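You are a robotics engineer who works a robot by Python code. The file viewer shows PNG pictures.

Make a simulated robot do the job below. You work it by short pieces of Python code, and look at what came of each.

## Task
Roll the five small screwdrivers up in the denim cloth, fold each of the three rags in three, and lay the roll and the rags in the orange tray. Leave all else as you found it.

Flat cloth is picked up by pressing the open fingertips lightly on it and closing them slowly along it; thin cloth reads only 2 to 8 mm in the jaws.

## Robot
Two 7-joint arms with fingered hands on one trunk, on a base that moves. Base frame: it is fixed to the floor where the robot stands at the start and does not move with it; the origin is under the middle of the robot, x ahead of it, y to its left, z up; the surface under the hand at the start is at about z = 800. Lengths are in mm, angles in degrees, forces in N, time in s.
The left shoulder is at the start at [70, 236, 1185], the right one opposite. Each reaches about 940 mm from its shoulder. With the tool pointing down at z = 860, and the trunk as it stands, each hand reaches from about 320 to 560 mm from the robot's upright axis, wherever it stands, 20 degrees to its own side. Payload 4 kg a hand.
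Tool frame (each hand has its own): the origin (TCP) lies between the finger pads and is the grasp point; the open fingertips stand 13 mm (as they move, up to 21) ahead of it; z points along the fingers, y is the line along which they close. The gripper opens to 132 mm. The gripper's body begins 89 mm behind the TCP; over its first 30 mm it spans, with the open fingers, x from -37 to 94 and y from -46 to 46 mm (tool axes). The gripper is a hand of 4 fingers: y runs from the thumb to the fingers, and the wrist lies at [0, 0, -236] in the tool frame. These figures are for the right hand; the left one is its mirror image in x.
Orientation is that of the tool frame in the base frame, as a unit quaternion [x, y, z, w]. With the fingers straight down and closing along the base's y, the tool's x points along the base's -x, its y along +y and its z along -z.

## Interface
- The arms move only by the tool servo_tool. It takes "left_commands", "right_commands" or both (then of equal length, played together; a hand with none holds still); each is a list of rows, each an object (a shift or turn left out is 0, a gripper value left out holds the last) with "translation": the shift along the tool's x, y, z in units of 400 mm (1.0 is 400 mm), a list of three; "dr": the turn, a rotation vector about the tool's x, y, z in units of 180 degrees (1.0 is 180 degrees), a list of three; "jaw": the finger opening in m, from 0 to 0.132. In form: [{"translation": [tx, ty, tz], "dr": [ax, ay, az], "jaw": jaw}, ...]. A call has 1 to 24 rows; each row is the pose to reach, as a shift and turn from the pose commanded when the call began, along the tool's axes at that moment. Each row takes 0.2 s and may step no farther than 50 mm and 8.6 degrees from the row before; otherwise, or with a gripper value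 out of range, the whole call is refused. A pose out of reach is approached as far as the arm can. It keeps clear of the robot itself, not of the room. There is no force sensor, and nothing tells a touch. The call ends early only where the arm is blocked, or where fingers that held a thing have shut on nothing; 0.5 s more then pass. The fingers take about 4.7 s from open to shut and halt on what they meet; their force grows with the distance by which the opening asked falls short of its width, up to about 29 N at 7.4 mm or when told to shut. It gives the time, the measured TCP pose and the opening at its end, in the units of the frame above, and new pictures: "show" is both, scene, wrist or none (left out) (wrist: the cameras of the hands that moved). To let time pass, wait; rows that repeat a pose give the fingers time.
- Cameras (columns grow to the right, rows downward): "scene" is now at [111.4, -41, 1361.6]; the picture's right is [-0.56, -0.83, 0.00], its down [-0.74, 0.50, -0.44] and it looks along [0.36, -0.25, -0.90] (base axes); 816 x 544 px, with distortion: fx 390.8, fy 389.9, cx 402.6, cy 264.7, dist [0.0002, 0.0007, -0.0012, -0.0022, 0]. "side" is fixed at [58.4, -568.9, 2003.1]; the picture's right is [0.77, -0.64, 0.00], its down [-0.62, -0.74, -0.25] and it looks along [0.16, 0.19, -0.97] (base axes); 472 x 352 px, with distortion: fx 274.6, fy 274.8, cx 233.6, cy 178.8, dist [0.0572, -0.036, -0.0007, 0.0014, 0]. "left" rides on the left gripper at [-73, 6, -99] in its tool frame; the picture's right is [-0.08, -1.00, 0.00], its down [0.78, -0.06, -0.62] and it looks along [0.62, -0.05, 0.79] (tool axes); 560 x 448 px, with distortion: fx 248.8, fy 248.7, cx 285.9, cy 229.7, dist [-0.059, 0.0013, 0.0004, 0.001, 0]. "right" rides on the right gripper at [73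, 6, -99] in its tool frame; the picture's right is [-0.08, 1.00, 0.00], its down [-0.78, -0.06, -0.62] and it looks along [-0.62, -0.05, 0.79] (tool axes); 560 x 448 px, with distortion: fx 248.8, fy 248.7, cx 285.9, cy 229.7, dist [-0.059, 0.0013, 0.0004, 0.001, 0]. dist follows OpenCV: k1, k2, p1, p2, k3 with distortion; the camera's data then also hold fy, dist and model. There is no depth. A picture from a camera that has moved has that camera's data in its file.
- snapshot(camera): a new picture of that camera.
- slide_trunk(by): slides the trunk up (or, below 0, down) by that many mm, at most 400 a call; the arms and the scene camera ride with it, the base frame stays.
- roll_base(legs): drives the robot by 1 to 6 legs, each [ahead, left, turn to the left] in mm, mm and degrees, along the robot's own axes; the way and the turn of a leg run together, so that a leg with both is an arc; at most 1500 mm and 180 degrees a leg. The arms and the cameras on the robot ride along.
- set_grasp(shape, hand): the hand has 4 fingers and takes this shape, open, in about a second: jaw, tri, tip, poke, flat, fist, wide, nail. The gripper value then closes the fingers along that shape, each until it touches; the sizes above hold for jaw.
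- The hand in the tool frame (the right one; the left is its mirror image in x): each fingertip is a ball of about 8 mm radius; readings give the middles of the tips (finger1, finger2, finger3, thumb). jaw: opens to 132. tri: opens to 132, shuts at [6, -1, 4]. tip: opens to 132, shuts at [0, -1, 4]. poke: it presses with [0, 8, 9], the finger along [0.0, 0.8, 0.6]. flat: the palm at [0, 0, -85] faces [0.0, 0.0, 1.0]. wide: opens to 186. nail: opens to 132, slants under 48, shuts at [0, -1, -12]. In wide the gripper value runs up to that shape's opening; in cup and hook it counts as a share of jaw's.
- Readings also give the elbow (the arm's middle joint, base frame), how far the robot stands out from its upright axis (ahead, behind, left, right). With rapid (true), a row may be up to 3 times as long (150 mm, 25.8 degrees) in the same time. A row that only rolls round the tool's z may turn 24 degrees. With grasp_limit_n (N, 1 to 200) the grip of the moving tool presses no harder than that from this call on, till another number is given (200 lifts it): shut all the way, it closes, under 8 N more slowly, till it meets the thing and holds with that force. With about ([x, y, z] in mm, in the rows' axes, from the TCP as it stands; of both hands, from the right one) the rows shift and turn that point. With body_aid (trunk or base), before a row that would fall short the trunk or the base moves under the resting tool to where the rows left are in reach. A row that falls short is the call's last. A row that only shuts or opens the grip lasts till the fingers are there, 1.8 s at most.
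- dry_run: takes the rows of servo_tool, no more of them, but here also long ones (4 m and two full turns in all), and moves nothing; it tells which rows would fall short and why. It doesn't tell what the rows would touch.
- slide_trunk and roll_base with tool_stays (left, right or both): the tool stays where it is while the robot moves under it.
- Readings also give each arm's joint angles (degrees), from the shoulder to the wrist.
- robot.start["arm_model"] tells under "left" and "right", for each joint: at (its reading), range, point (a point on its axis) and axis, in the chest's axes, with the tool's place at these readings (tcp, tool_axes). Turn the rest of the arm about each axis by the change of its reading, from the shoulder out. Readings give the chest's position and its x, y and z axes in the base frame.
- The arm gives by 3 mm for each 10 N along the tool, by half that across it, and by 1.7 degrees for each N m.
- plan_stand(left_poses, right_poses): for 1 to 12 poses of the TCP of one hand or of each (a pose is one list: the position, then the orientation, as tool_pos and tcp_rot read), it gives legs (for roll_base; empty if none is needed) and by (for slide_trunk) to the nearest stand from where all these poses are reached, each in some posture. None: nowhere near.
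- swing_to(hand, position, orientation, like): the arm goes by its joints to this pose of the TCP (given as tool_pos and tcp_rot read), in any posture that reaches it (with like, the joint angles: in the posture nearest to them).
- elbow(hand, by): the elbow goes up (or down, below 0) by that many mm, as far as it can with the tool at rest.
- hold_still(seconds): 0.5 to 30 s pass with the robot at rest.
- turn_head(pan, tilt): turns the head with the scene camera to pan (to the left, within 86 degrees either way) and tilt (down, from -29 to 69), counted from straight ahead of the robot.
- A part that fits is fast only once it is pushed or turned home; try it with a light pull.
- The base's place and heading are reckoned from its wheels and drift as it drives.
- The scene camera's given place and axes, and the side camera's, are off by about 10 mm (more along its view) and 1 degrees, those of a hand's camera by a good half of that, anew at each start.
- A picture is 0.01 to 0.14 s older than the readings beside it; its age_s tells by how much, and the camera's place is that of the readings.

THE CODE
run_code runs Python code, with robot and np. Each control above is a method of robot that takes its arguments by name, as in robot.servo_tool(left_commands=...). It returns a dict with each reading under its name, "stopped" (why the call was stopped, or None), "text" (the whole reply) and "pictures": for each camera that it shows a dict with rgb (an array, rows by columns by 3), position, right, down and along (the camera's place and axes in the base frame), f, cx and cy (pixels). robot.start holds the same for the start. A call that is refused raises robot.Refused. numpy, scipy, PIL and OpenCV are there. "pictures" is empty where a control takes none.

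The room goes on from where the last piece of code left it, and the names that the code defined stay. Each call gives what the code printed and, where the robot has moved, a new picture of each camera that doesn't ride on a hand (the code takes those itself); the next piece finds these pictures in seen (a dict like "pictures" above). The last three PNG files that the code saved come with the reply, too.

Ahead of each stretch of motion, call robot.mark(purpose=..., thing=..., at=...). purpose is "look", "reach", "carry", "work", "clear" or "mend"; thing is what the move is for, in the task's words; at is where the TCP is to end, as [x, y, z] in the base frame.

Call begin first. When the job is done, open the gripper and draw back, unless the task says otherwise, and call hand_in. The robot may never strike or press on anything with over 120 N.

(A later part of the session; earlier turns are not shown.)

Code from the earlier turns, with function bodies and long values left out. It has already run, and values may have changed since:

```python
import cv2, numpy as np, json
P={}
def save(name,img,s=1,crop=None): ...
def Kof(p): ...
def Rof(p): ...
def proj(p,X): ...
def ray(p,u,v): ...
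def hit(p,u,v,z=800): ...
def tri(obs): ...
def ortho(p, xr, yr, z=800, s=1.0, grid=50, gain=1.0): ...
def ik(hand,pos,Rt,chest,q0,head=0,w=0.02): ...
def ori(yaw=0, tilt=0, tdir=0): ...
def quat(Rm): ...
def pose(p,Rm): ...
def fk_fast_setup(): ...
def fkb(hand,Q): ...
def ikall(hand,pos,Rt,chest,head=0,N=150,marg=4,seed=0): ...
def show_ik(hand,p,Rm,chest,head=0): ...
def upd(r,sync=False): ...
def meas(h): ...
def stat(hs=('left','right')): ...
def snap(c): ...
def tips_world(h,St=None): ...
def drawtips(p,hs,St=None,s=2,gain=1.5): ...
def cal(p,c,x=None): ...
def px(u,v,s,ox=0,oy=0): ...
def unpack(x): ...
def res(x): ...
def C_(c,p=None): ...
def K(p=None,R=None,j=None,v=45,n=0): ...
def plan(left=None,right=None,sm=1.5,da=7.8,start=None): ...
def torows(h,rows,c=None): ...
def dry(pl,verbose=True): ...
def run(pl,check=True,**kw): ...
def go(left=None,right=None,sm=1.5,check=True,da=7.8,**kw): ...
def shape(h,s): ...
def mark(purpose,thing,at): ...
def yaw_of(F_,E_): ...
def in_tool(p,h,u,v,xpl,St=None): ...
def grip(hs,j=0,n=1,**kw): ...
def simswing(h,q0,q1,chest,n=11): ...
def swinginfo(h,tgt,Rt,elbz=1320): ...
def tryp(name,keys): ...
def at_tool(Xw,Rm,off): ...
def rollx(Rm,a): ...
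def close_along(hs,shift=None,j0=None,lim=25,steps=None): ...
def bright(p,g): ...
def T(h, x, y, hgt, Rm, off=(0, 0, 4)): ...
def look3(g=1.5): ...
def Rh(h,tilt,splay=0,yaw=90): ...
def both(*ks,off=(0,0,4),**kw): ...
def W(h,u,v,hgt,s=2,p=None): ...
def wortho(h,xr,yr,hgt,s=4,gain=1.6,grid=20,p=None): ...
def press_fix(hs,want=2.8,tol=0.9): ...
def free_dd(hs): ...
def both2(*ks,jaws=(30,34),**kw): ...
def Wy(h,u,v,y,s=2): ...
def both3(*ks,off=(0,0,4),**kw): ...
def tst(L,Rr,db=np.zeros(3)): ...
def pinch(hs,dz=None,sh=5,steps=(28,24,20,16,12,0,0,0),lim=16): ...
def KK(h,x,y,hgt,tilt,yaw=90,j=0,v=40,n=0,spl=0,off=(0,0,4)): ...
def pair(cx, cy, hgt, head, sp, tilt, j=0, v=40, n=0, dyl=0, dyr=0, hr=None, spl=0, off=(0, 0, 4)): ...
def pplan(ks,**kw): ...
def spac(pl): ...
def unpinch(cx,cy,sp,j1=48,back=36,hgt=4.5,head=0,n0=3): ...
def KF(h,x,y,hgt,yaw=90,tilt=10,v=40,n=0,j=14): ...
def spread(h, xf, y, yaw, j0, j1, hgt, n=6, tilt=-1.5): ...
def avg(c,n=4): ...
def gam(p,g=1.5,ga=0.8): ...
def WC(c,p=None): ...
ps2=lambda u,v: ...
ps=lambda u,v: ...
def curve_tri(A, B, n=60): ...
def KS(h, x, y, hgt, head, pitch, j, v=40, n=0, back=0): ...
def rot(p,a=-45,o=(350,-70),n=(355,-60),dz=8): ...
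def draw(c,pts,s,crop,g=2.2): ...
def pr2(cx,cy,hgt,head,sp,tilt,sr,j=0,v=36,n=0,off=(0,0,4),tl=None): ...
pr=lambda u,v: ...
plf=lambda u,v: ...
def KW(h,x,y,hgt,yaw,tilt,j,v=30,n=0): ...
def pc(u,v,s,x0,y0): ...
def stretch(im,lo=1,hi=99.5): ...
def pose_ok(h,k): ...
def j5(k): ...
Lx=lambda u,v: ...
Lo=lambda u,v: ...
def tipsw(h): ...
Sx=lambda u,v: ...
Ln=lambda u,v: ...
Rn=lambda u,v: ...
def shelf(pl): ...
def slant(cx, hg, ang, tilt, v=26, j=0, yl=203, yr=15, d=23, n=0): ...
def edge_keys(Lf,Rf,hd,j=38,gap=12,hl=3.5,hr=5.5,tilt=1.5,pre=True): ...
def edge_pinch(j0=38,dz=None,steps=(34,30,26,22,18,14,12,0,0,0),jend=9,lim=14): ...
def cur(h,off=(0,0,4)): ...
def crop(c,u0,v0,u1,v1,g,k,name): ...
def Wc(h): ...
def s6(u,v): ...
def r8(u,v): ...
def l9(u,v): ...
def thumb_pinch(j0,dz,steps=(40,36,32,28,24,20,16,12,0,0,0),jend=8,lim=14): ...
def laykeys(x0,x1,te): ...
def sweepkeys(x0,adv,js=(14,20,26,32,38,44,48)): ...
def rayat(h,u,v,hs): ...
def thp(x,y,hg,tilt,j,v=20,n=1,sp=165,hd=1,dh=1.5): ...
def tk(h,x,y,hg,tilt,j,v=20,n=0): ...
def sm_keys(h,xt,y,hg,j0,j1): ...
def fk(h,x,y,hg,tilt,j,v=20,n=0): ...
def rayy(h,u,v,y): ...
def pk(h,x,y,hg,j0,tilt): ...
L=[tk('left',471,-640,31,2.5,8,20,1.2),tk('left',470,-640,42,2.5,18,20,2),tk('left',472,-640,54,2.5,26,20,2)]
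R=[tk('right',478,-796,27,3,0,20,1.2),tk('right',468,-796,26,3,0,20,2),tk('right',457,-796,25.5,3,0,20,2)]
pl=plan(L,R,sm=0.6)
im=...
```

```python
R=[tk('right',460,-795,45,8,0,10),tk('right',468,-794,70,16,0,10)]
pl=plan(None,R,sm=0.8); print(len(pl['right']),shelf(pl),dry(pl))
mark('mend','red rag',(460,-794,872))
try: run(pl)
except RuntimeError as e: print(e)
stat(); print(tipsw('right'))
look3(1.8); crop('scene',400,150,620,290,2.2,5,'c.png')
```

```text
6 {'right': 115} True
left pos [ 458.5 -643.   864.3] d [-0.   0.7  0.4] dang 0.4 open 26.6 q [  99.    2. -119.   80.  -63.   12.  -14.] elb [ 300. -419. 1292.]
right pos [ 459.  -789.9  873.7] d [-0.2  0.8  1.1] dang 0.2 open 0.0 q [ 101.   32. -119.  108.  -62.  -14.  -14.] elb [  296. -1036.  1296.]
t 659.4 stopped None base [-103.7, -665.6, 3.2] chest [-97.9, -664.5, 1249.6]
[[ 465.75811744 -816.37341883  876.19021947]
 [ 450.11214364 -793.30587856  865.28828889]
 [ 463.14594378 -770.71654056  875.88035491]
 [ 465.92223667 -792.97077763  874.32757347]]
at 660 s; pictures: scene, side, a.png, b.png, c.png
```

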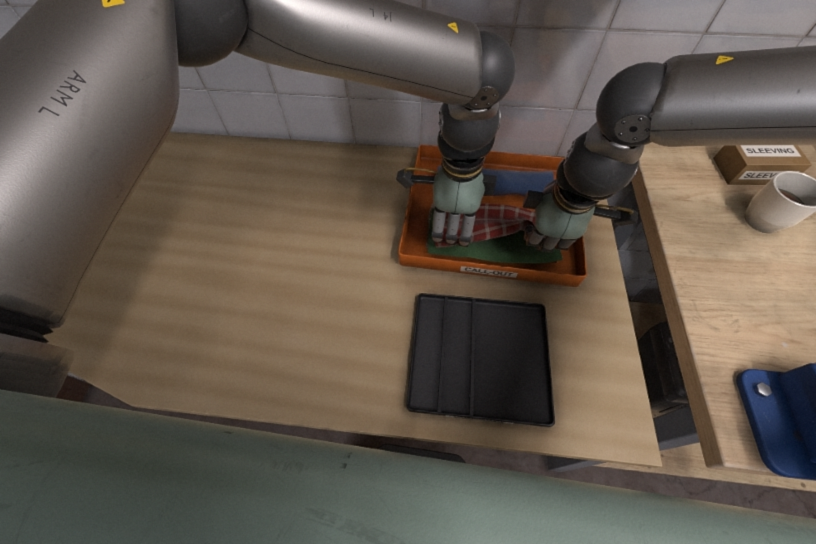

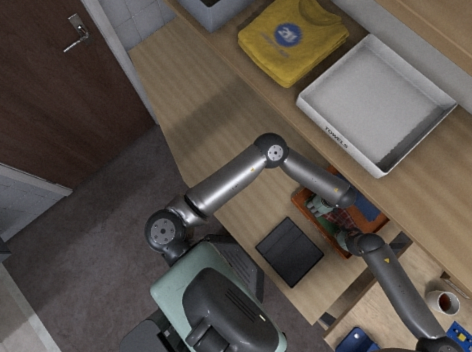

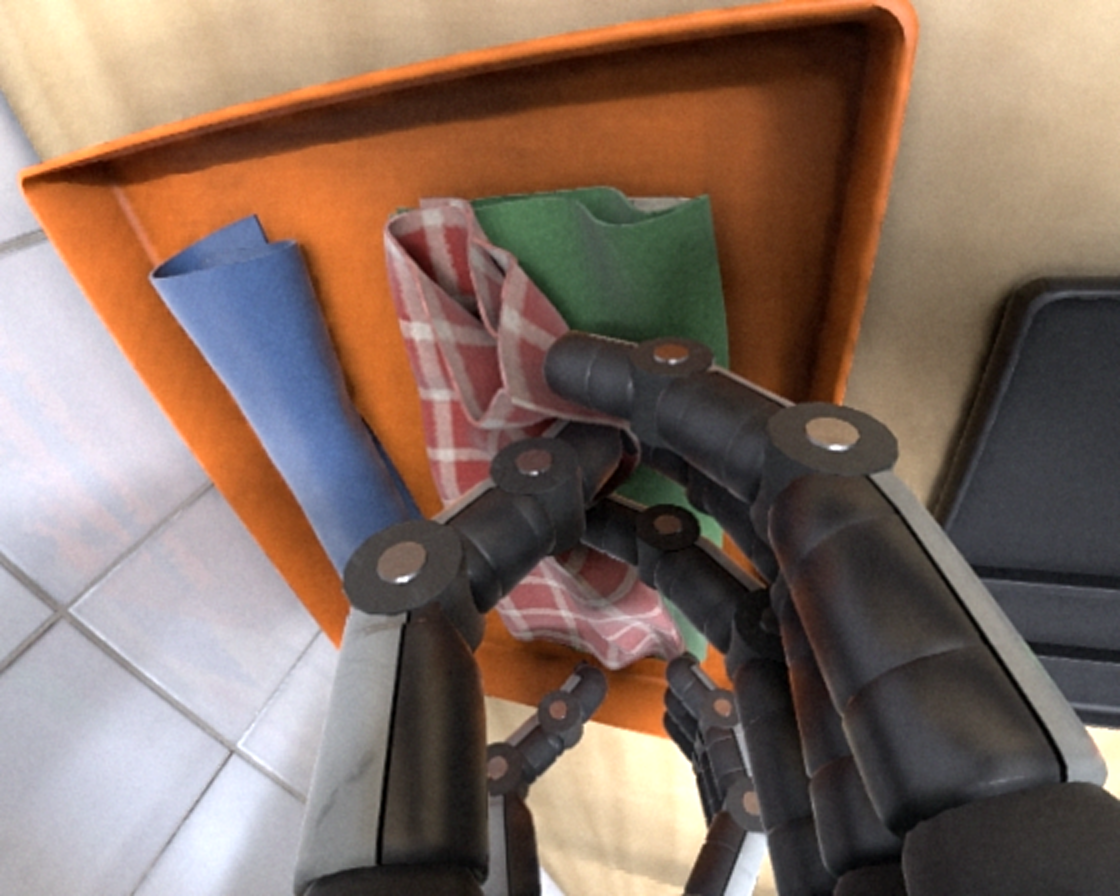

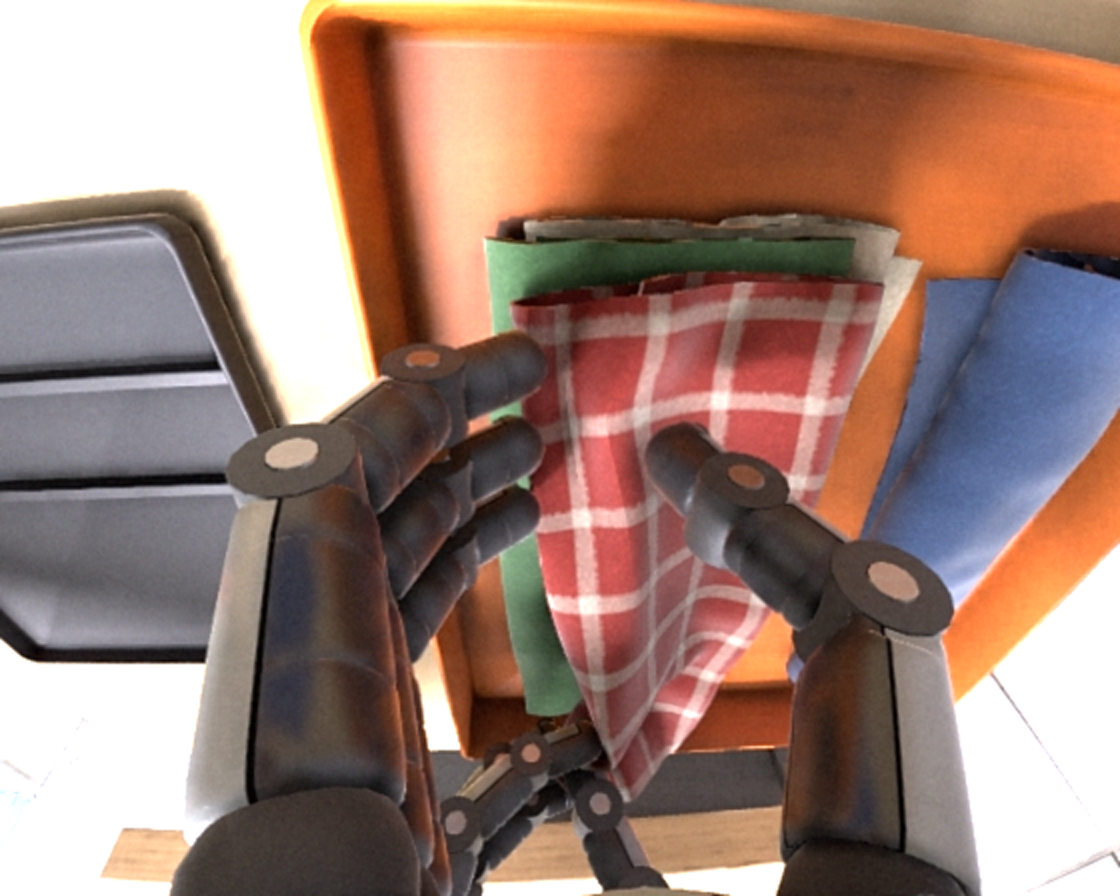

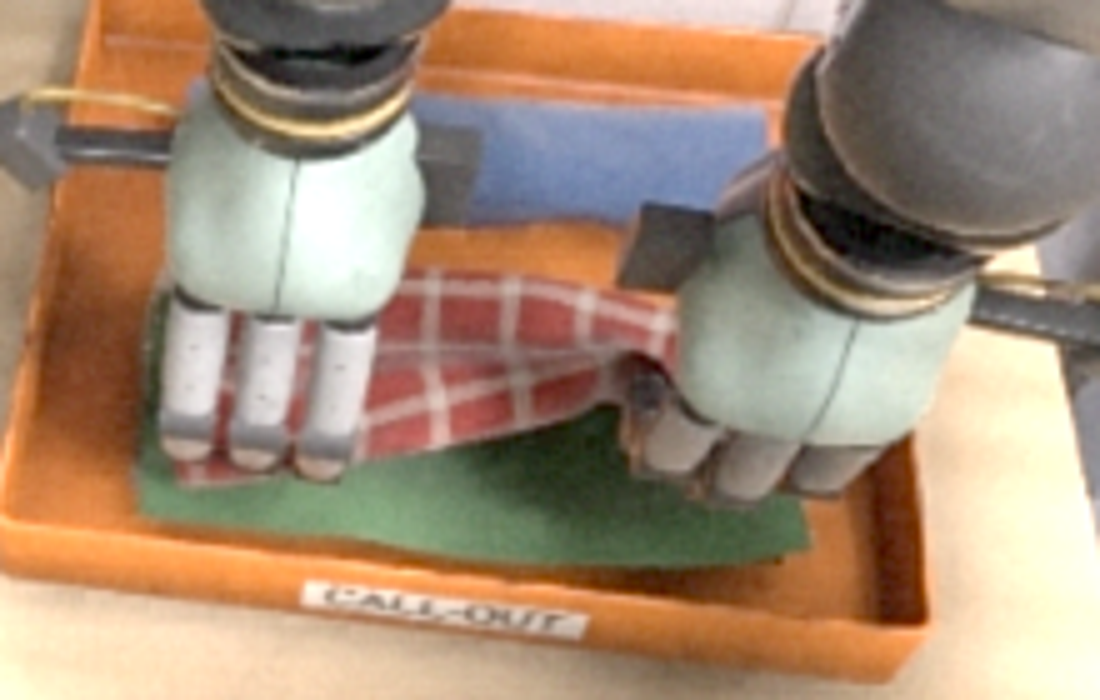

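```python
avg('left',8); avg('right',8)
crop('right',170,80,380,300,2.4,5,'a.png')
crop('left',230,95,480,220,2.0,5,'b.png')
im=np.hstack([wortho('left',(400,600),(-730,-570),22,s=4,gain=1.8),wortho('right',(400,600),(-870,-710),20,s=4,gain=2.2)])
save('c.png',im)
```

```text
at 660 s; pictures: a.png, b.png, c.png
```

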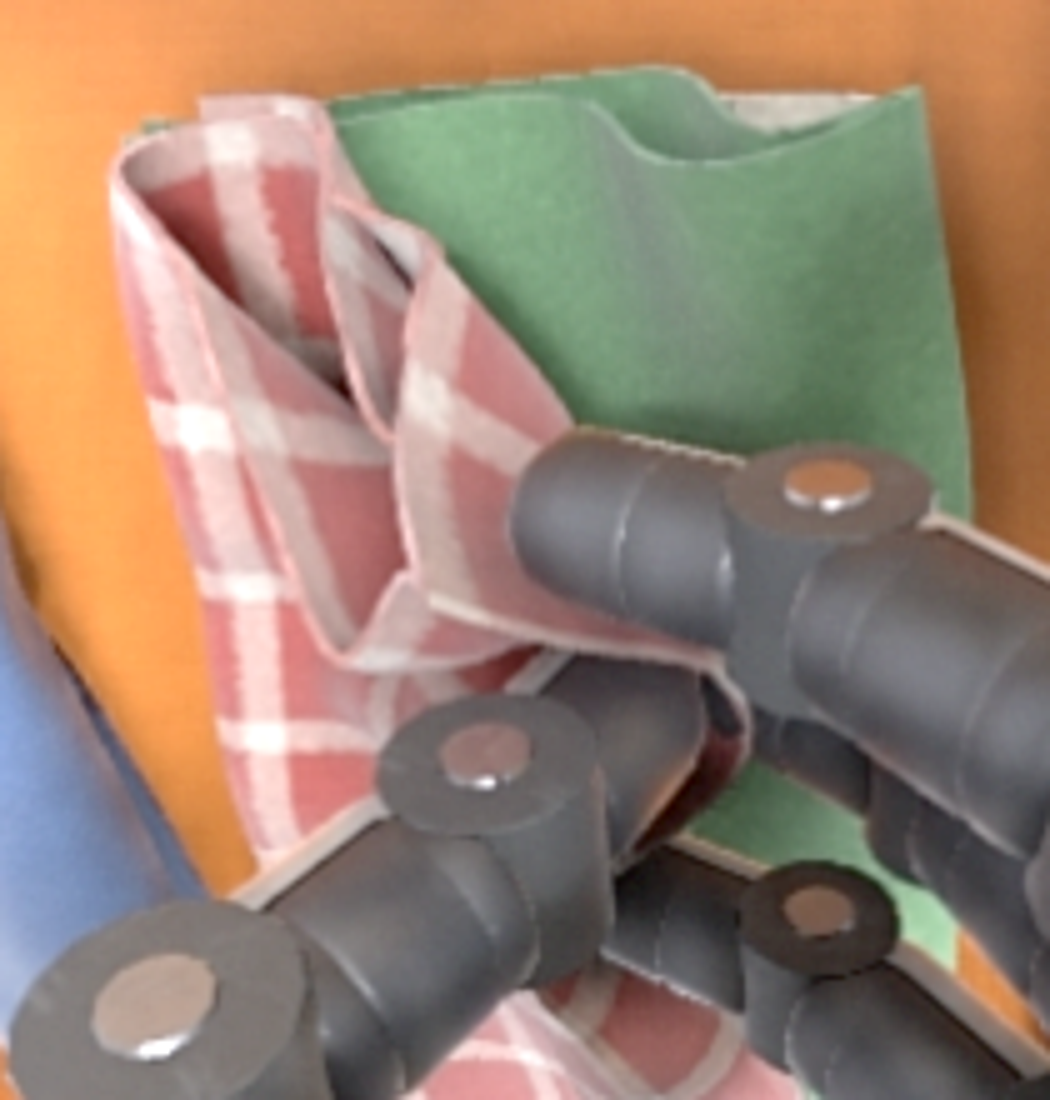

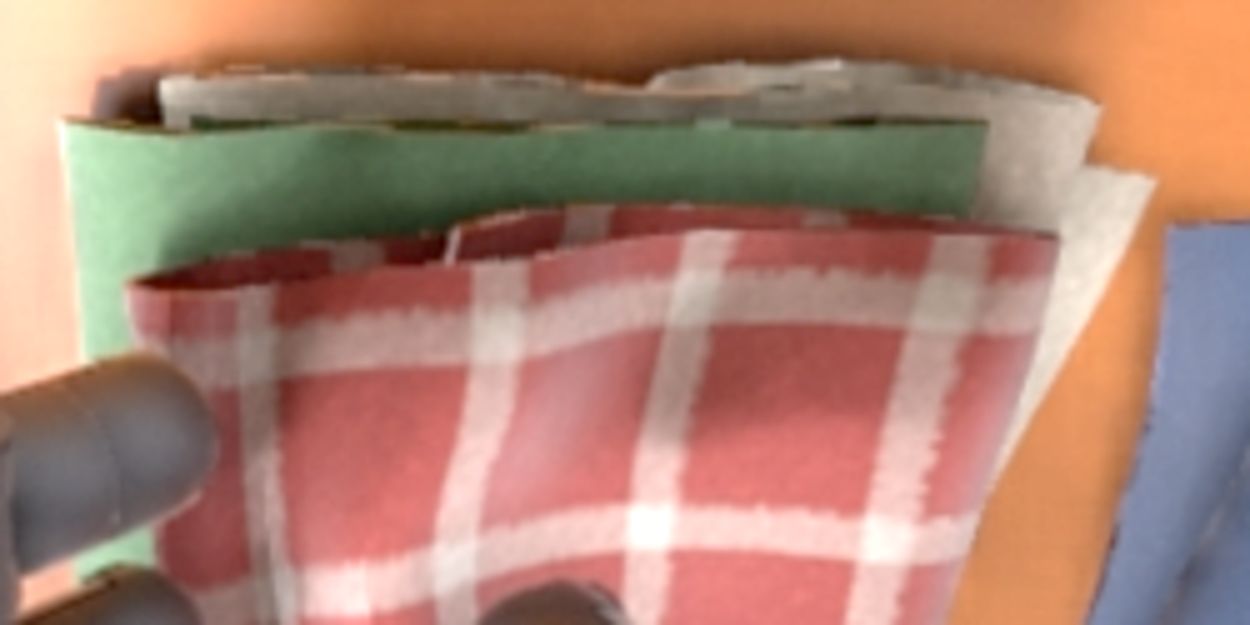

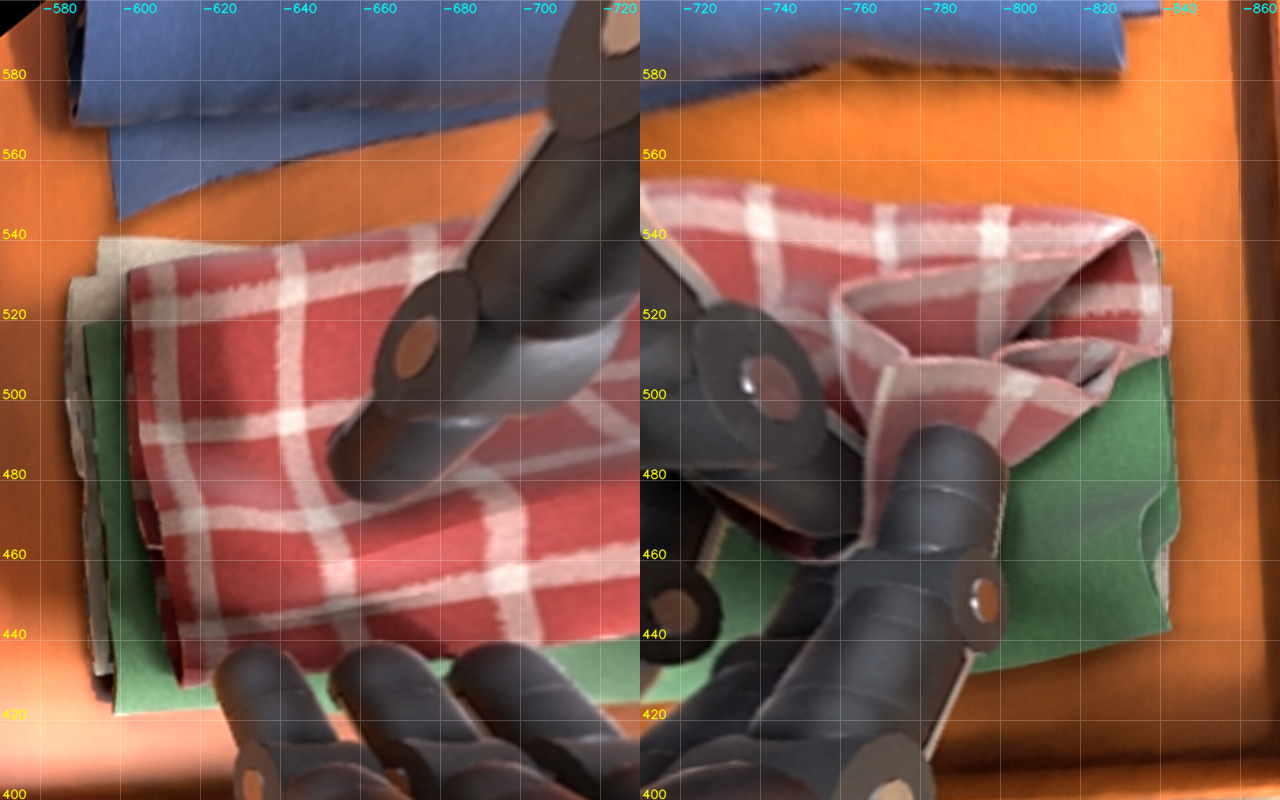

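```python
R=[tk('right',461,-799,57,18,0,7),tk('right',455,-805,44,18,0,7)]
pl=plan(None,R,sm=0.8); print(len(pl['right']),shelf(pl),dry(pl))
mark('mend','red rag',(447,-805,846))
try: run(pl)
except RuntimeError as e: print(e)
stat(); print(tipsw('right'))
look3(1.8); crop('scene',400,150,620,290,2.2,5,'c.png')
```

```text
6 {'right': 118} True
left pos [ 458.5 -643.1  864.3] d [-0.   0.6  0.4] dang 0.3 open 26.6 q [  99.    2. -119.   80.  -63.   12.  -14.] elb [ 300. -418. 1292.]
right pos [ 445.7 -801.1  846.5] d [-0.5  0.6  0.2] dang 0.2 open 0.0 q [  98.   34. -120.  111.  -59.  -20.  -14.] elb [  292. -1049.  1278.]
t 661.2 stopped None base [-103.7, -665.6, 3.2] chest [-98.0, -664.9, 1249.6]
[[ 452.45996898 -827.57435039  849.06177221]
 [ 437.1741851  -804.43042255  837.81617683]
 [ 449.88026151 -781.91471307  848.94939061]
 [ 452.69338694 -804.16090139  847.34831891]]
at 661 s; pictures: scene, side, a.png, b.png, c.png
```

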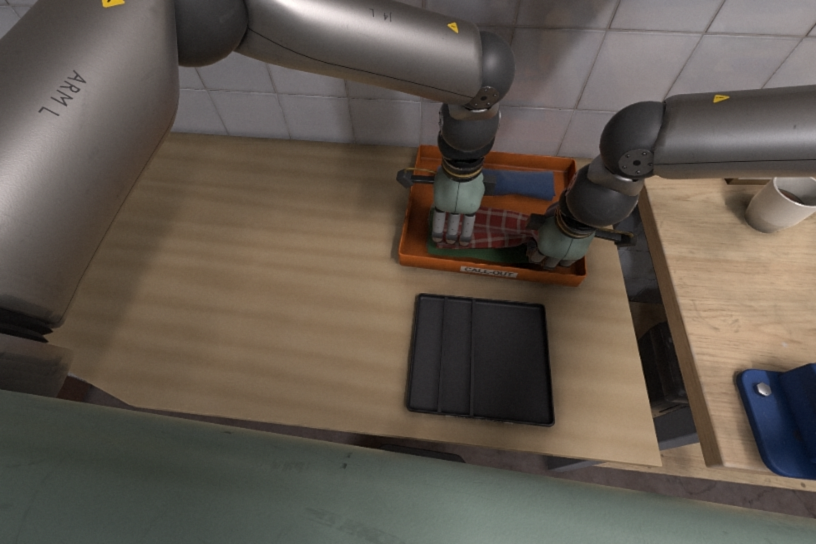

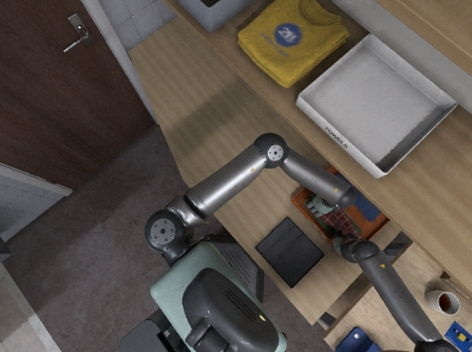

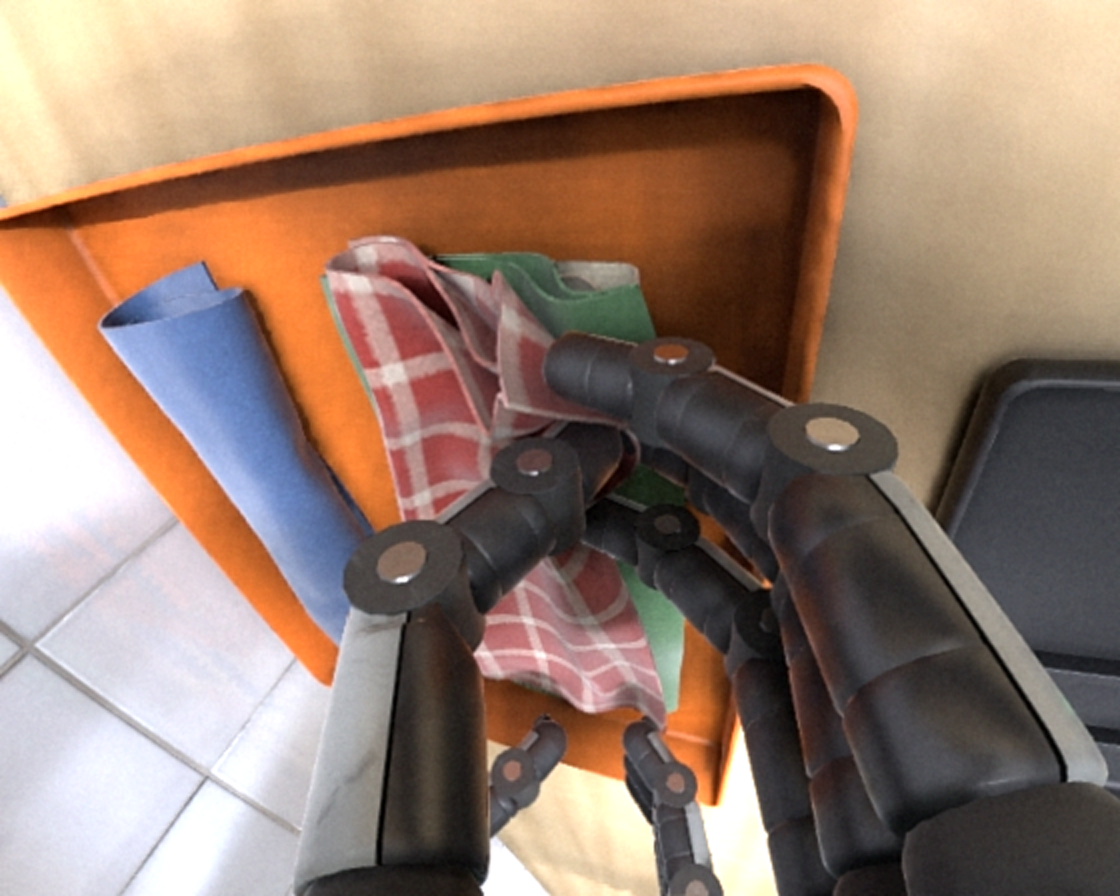

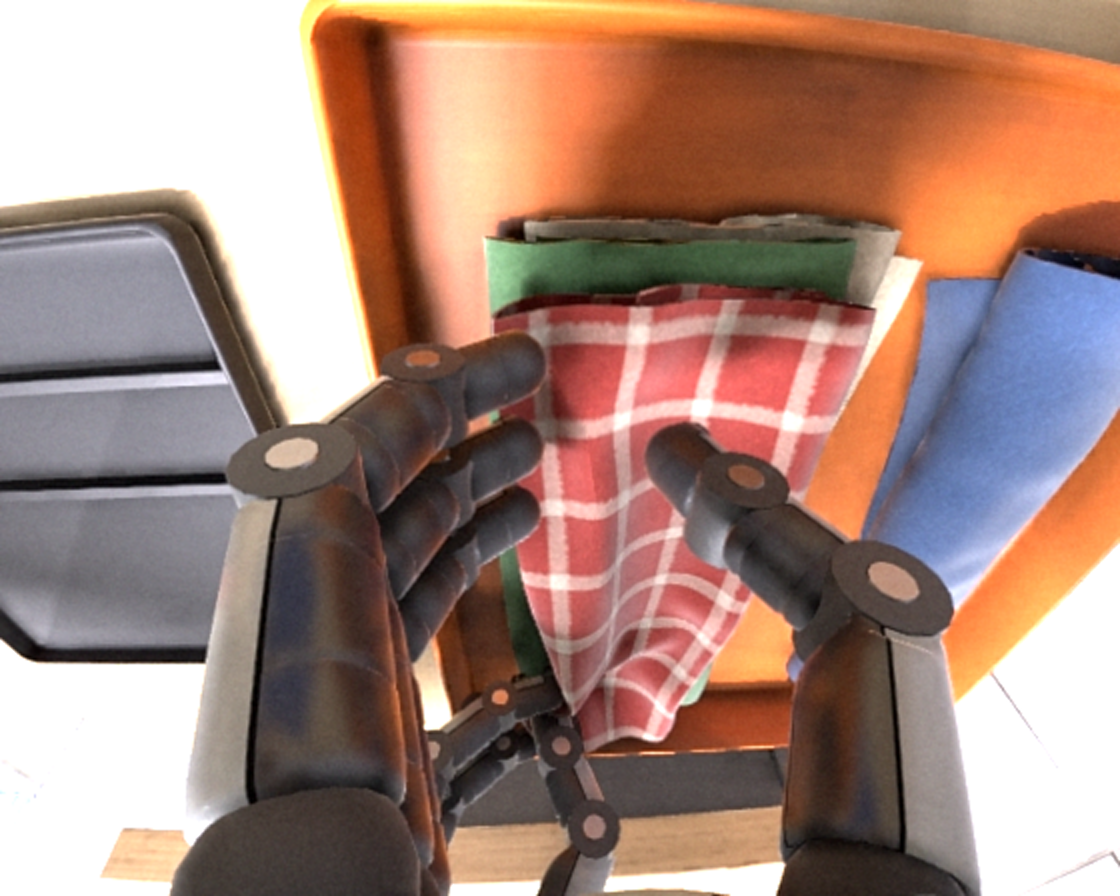

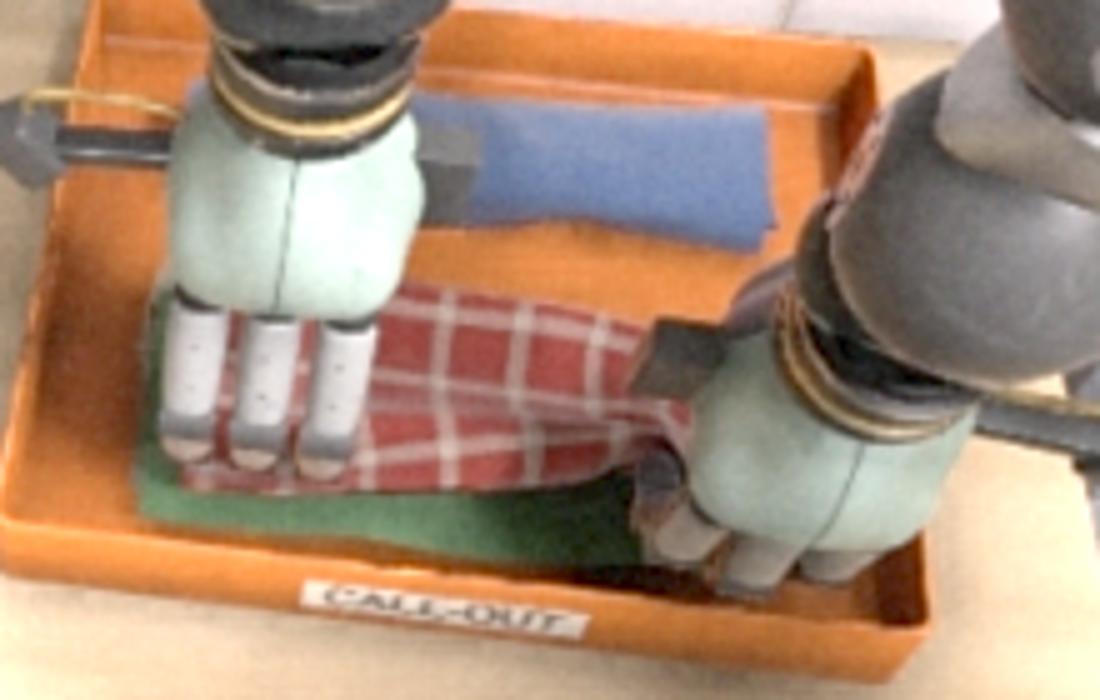

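```python
R=[tk('right',454,-805,43,11,8,20,1),tk('right',453,-805,42,4,14,20,1),tk('right',452,-805,41,-2,20,20,1),tk('right',451,-805,40,-6,26,20,1),tk('right',451,-805,40,-6,26,20,0.5)]
pl=plan(None,R,sm=0.5); print(len(pl['right']),shelf(pl),dry(pl))
mark('clear','red rag',(430,-805,846))
try: run(pl)
except RuntimeError as e: print(e)
stat(); print(tipsw('right'))
look3(1.8)
im=np.hstack([wortho('left',(400,600),(-730,-570),22,s=4,gain=1.8),wortho('right',(400,600),(-880,-720),25,s=4,gain=2.2)])
save('c.png',im)
```

```text
5 {'right': 129} True
left pos [ 458.5 -643.1  864.3] d [-0.   0.6  0.4] dang 0.3 open 26.6 q [  99.    2. -119.   80.  -63.   11.  -14.] elb [ 300. -418. 1292.]
right pos [ 430.8 -800.4  847.9] d [0.3 1.5 0.7] dang 0.2 open 25.8 q [  97.   28. -118.   92.  -68.   11.  -24.] elb [  307. -1013.  1276.]
t 662.6 stopped None base [-103.7, -665.6, 3.2] chest [-97.7, -664.8, 1249.6]
[[ 411.93172021 -827.01401391  847.56827689]
 [ 410.0946696  -804.04308927  848.17808547]
 [ 410.5691437  -781.63081239  847.73681545]
 [ 452.73680414 -803.81699943  845.3448461 ]]
at 663 s; pictures: scene, side, a.png, b.png, c.png
```

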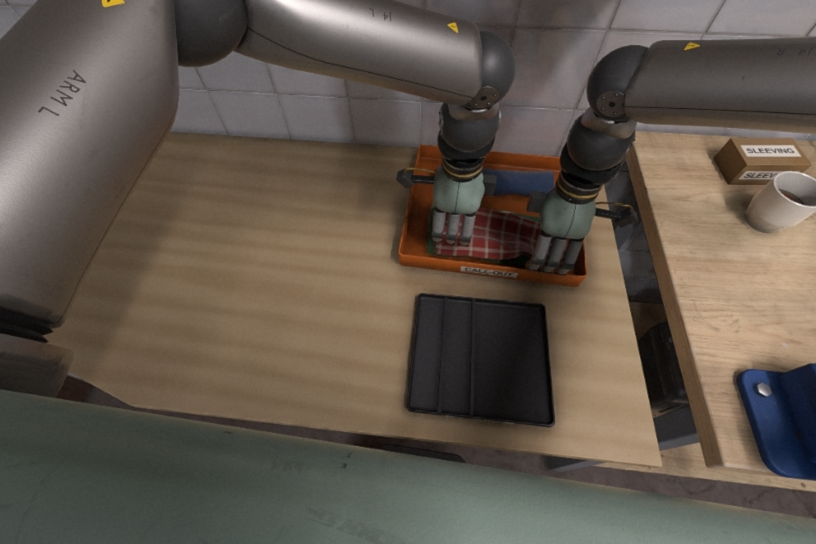

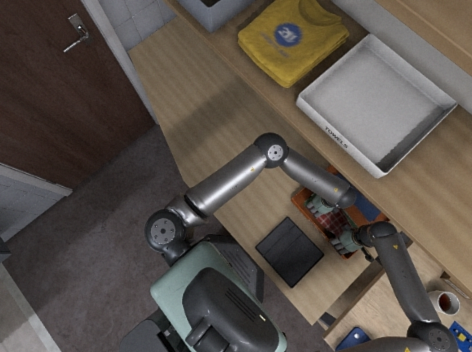

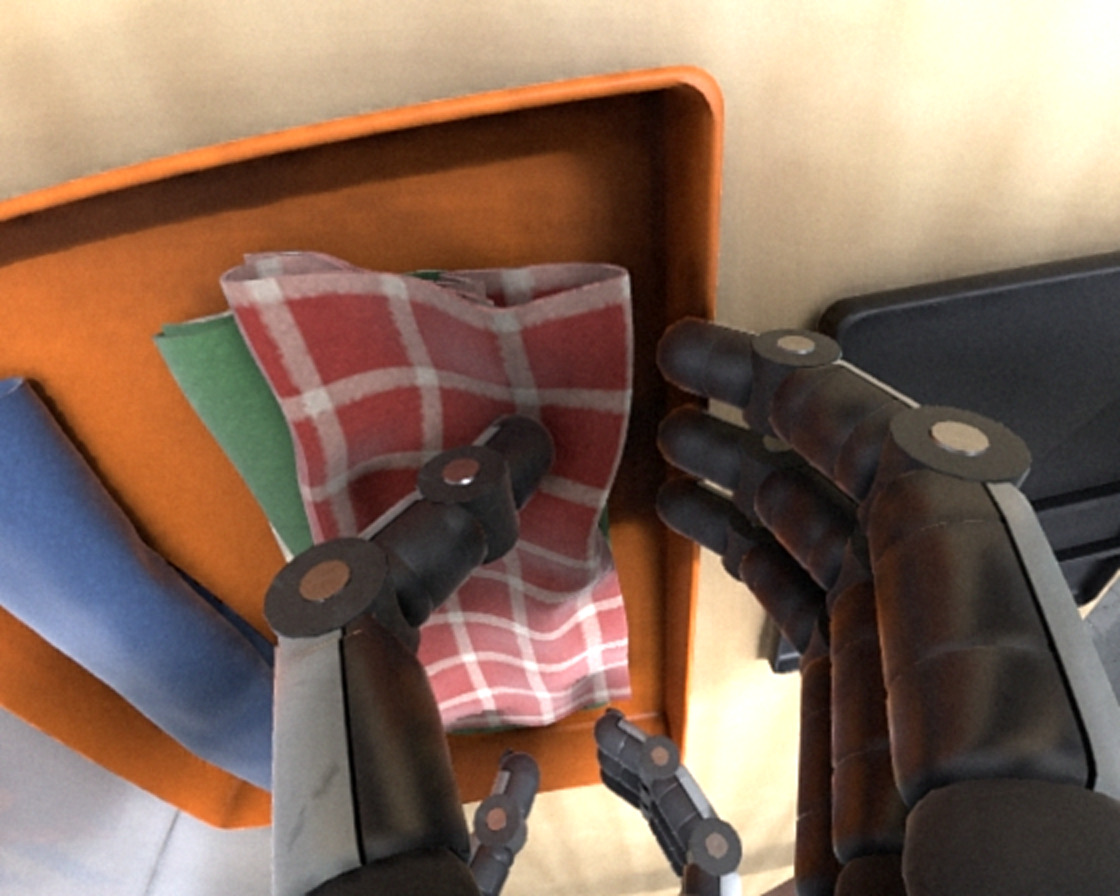

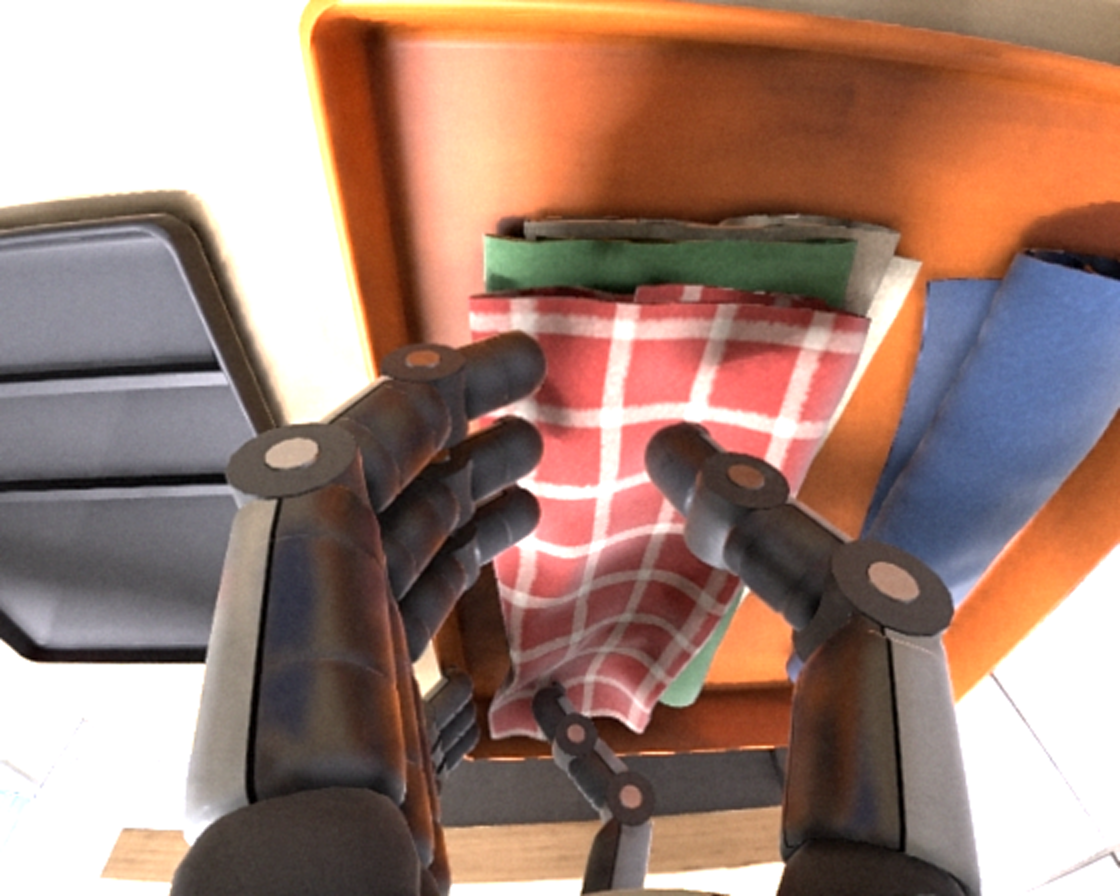

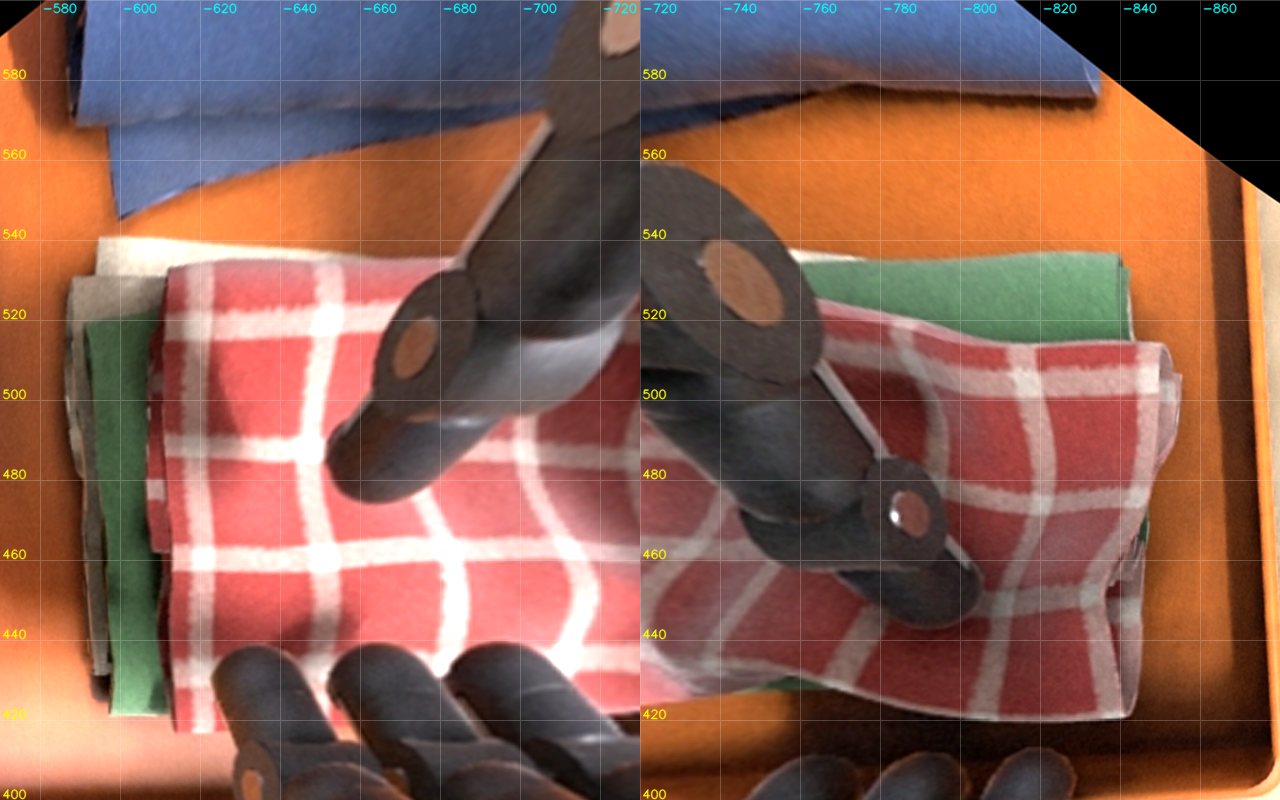

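```python
avg('left',8); avg('right',10); avg('scene',8)
crop('right',100,110,330,215,2.4,6,'a.png')
crop('left',220,270,380,390,2.0,6,'b.png')
crop('scene',400,150,620,290,2.2,5,'c.png')
```

```text
at 663 s; pictures: a.png, b.png, c.png
```

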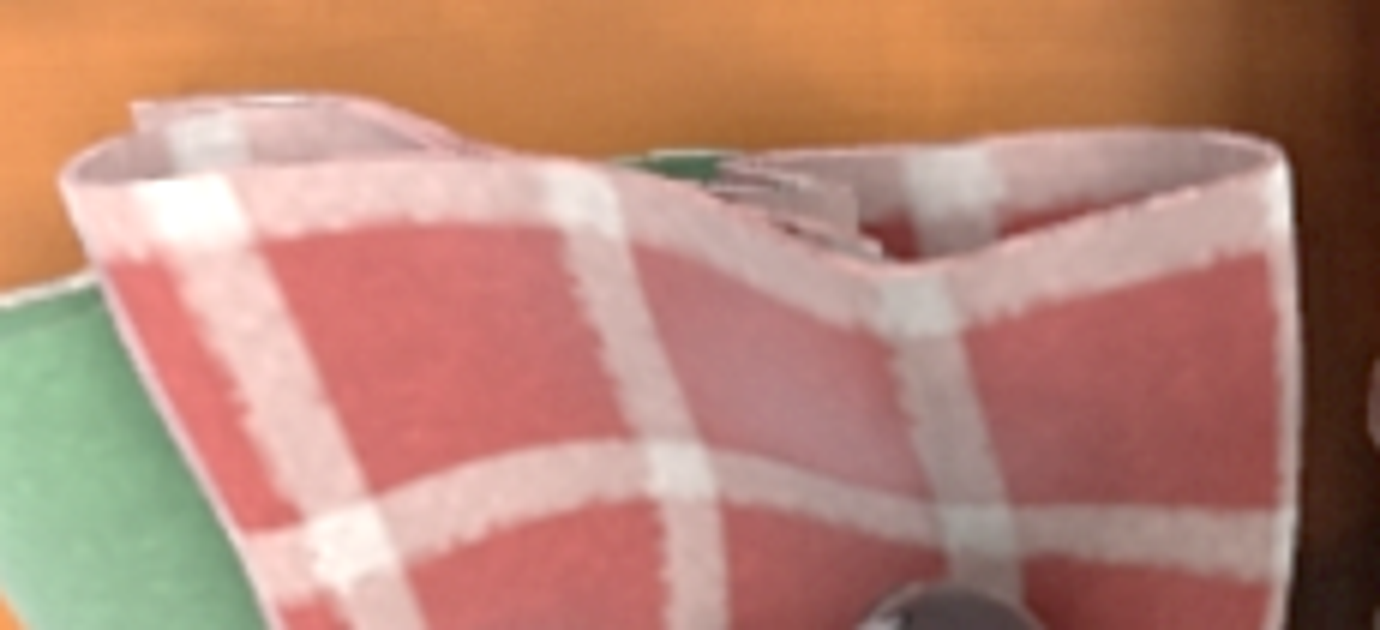

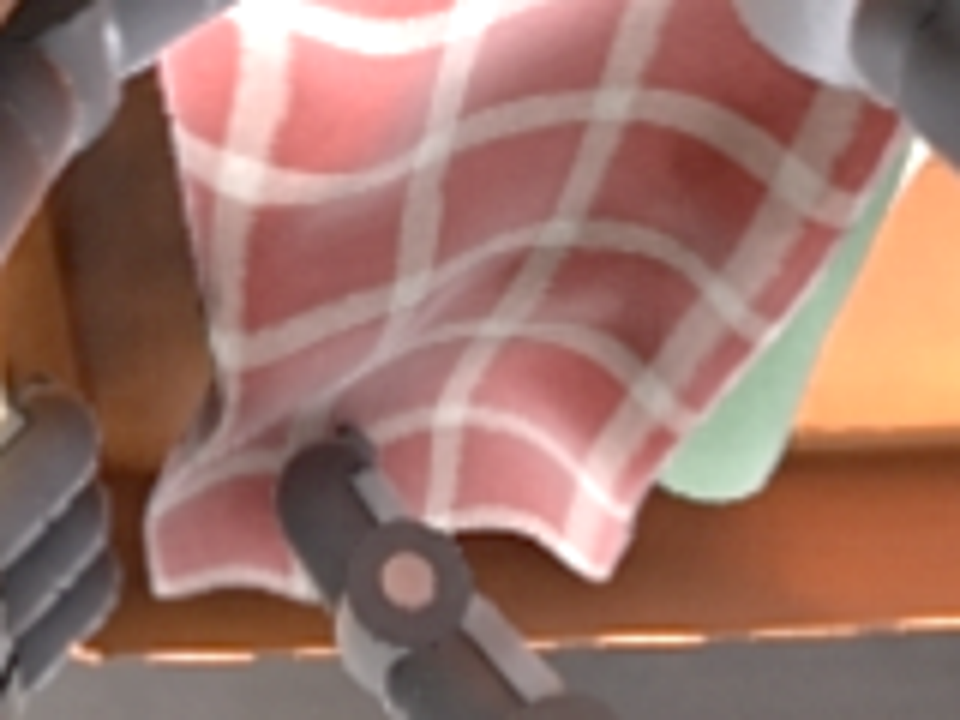

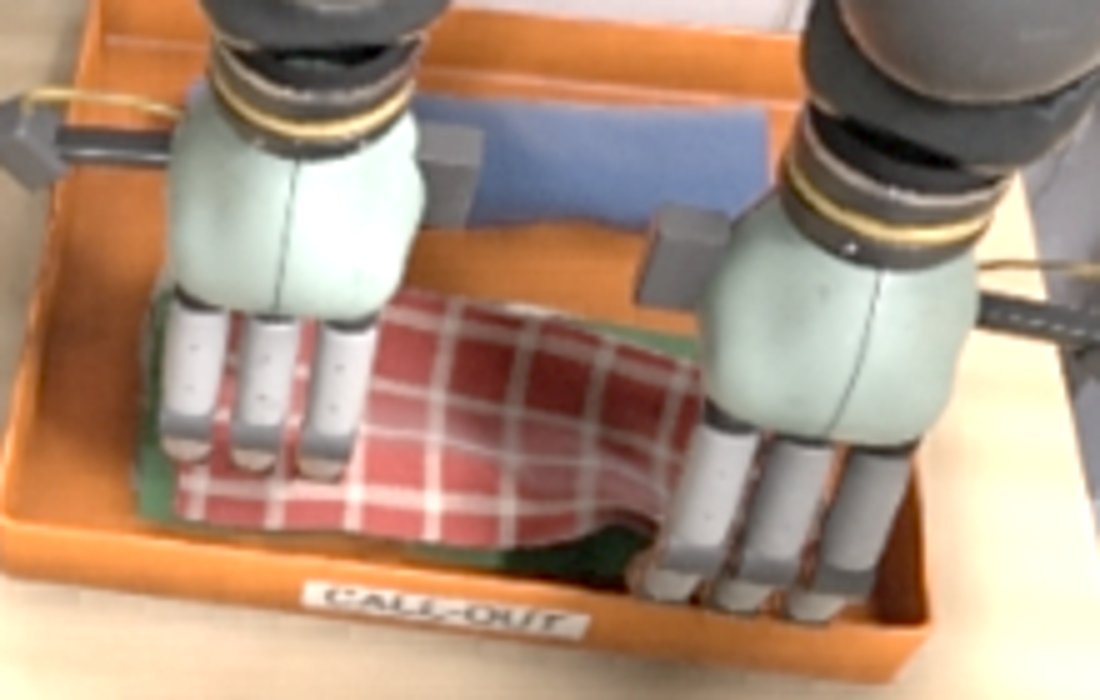

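```python
L=[KK('left',450,-638,80,2,91,40,25),KK('left',440,-600,165,8,91,80,25,4)]
R=[KK('right',430,-805,72,-4,91,40,25),KK('right',440,-835,165,8,91,80,25,4)]
pl=plan(L,R); print(len(pl['right']),shelf(pl),dry(pl))
mark('clear','red rag',(440,-835,970))
try: run(pl)
except RuntimeError as e: print(e)
stat()
avg('left',6); avg('right',6); avg('scene',6)
save('a.png',bright(P['right'],1.8),2); save('b.png',bright(P['left'],1.5),2)
crop('scene',390,130,610,300,2.2,5,'c.png')
```

```text
7 {'left': 2, 'right': 8} True
left pos [ 447.2 -601.9  976.4] d [0.1 1.4 0.6] dang 0.3 open 77.9 q [ 113.   12. -114.   96.  -68.   12.   -9.] elb [ 274. -359. 1369.]
right pos [ 439.3 -830.8  970.8] d [-0.1  0.7  0.8] dang 0.2 open 77.5 q [ 112.   39. -113.  111.  -73.    5.  -17.] elb [  262. -1076.  1345.]
t 664.8 stopped None base [-103.7, -665.6, 3.2] chest [-98.1, -664.4, 1247.8]
at 665 s; pictures: scene, side, a.png, b.png, c.png
```

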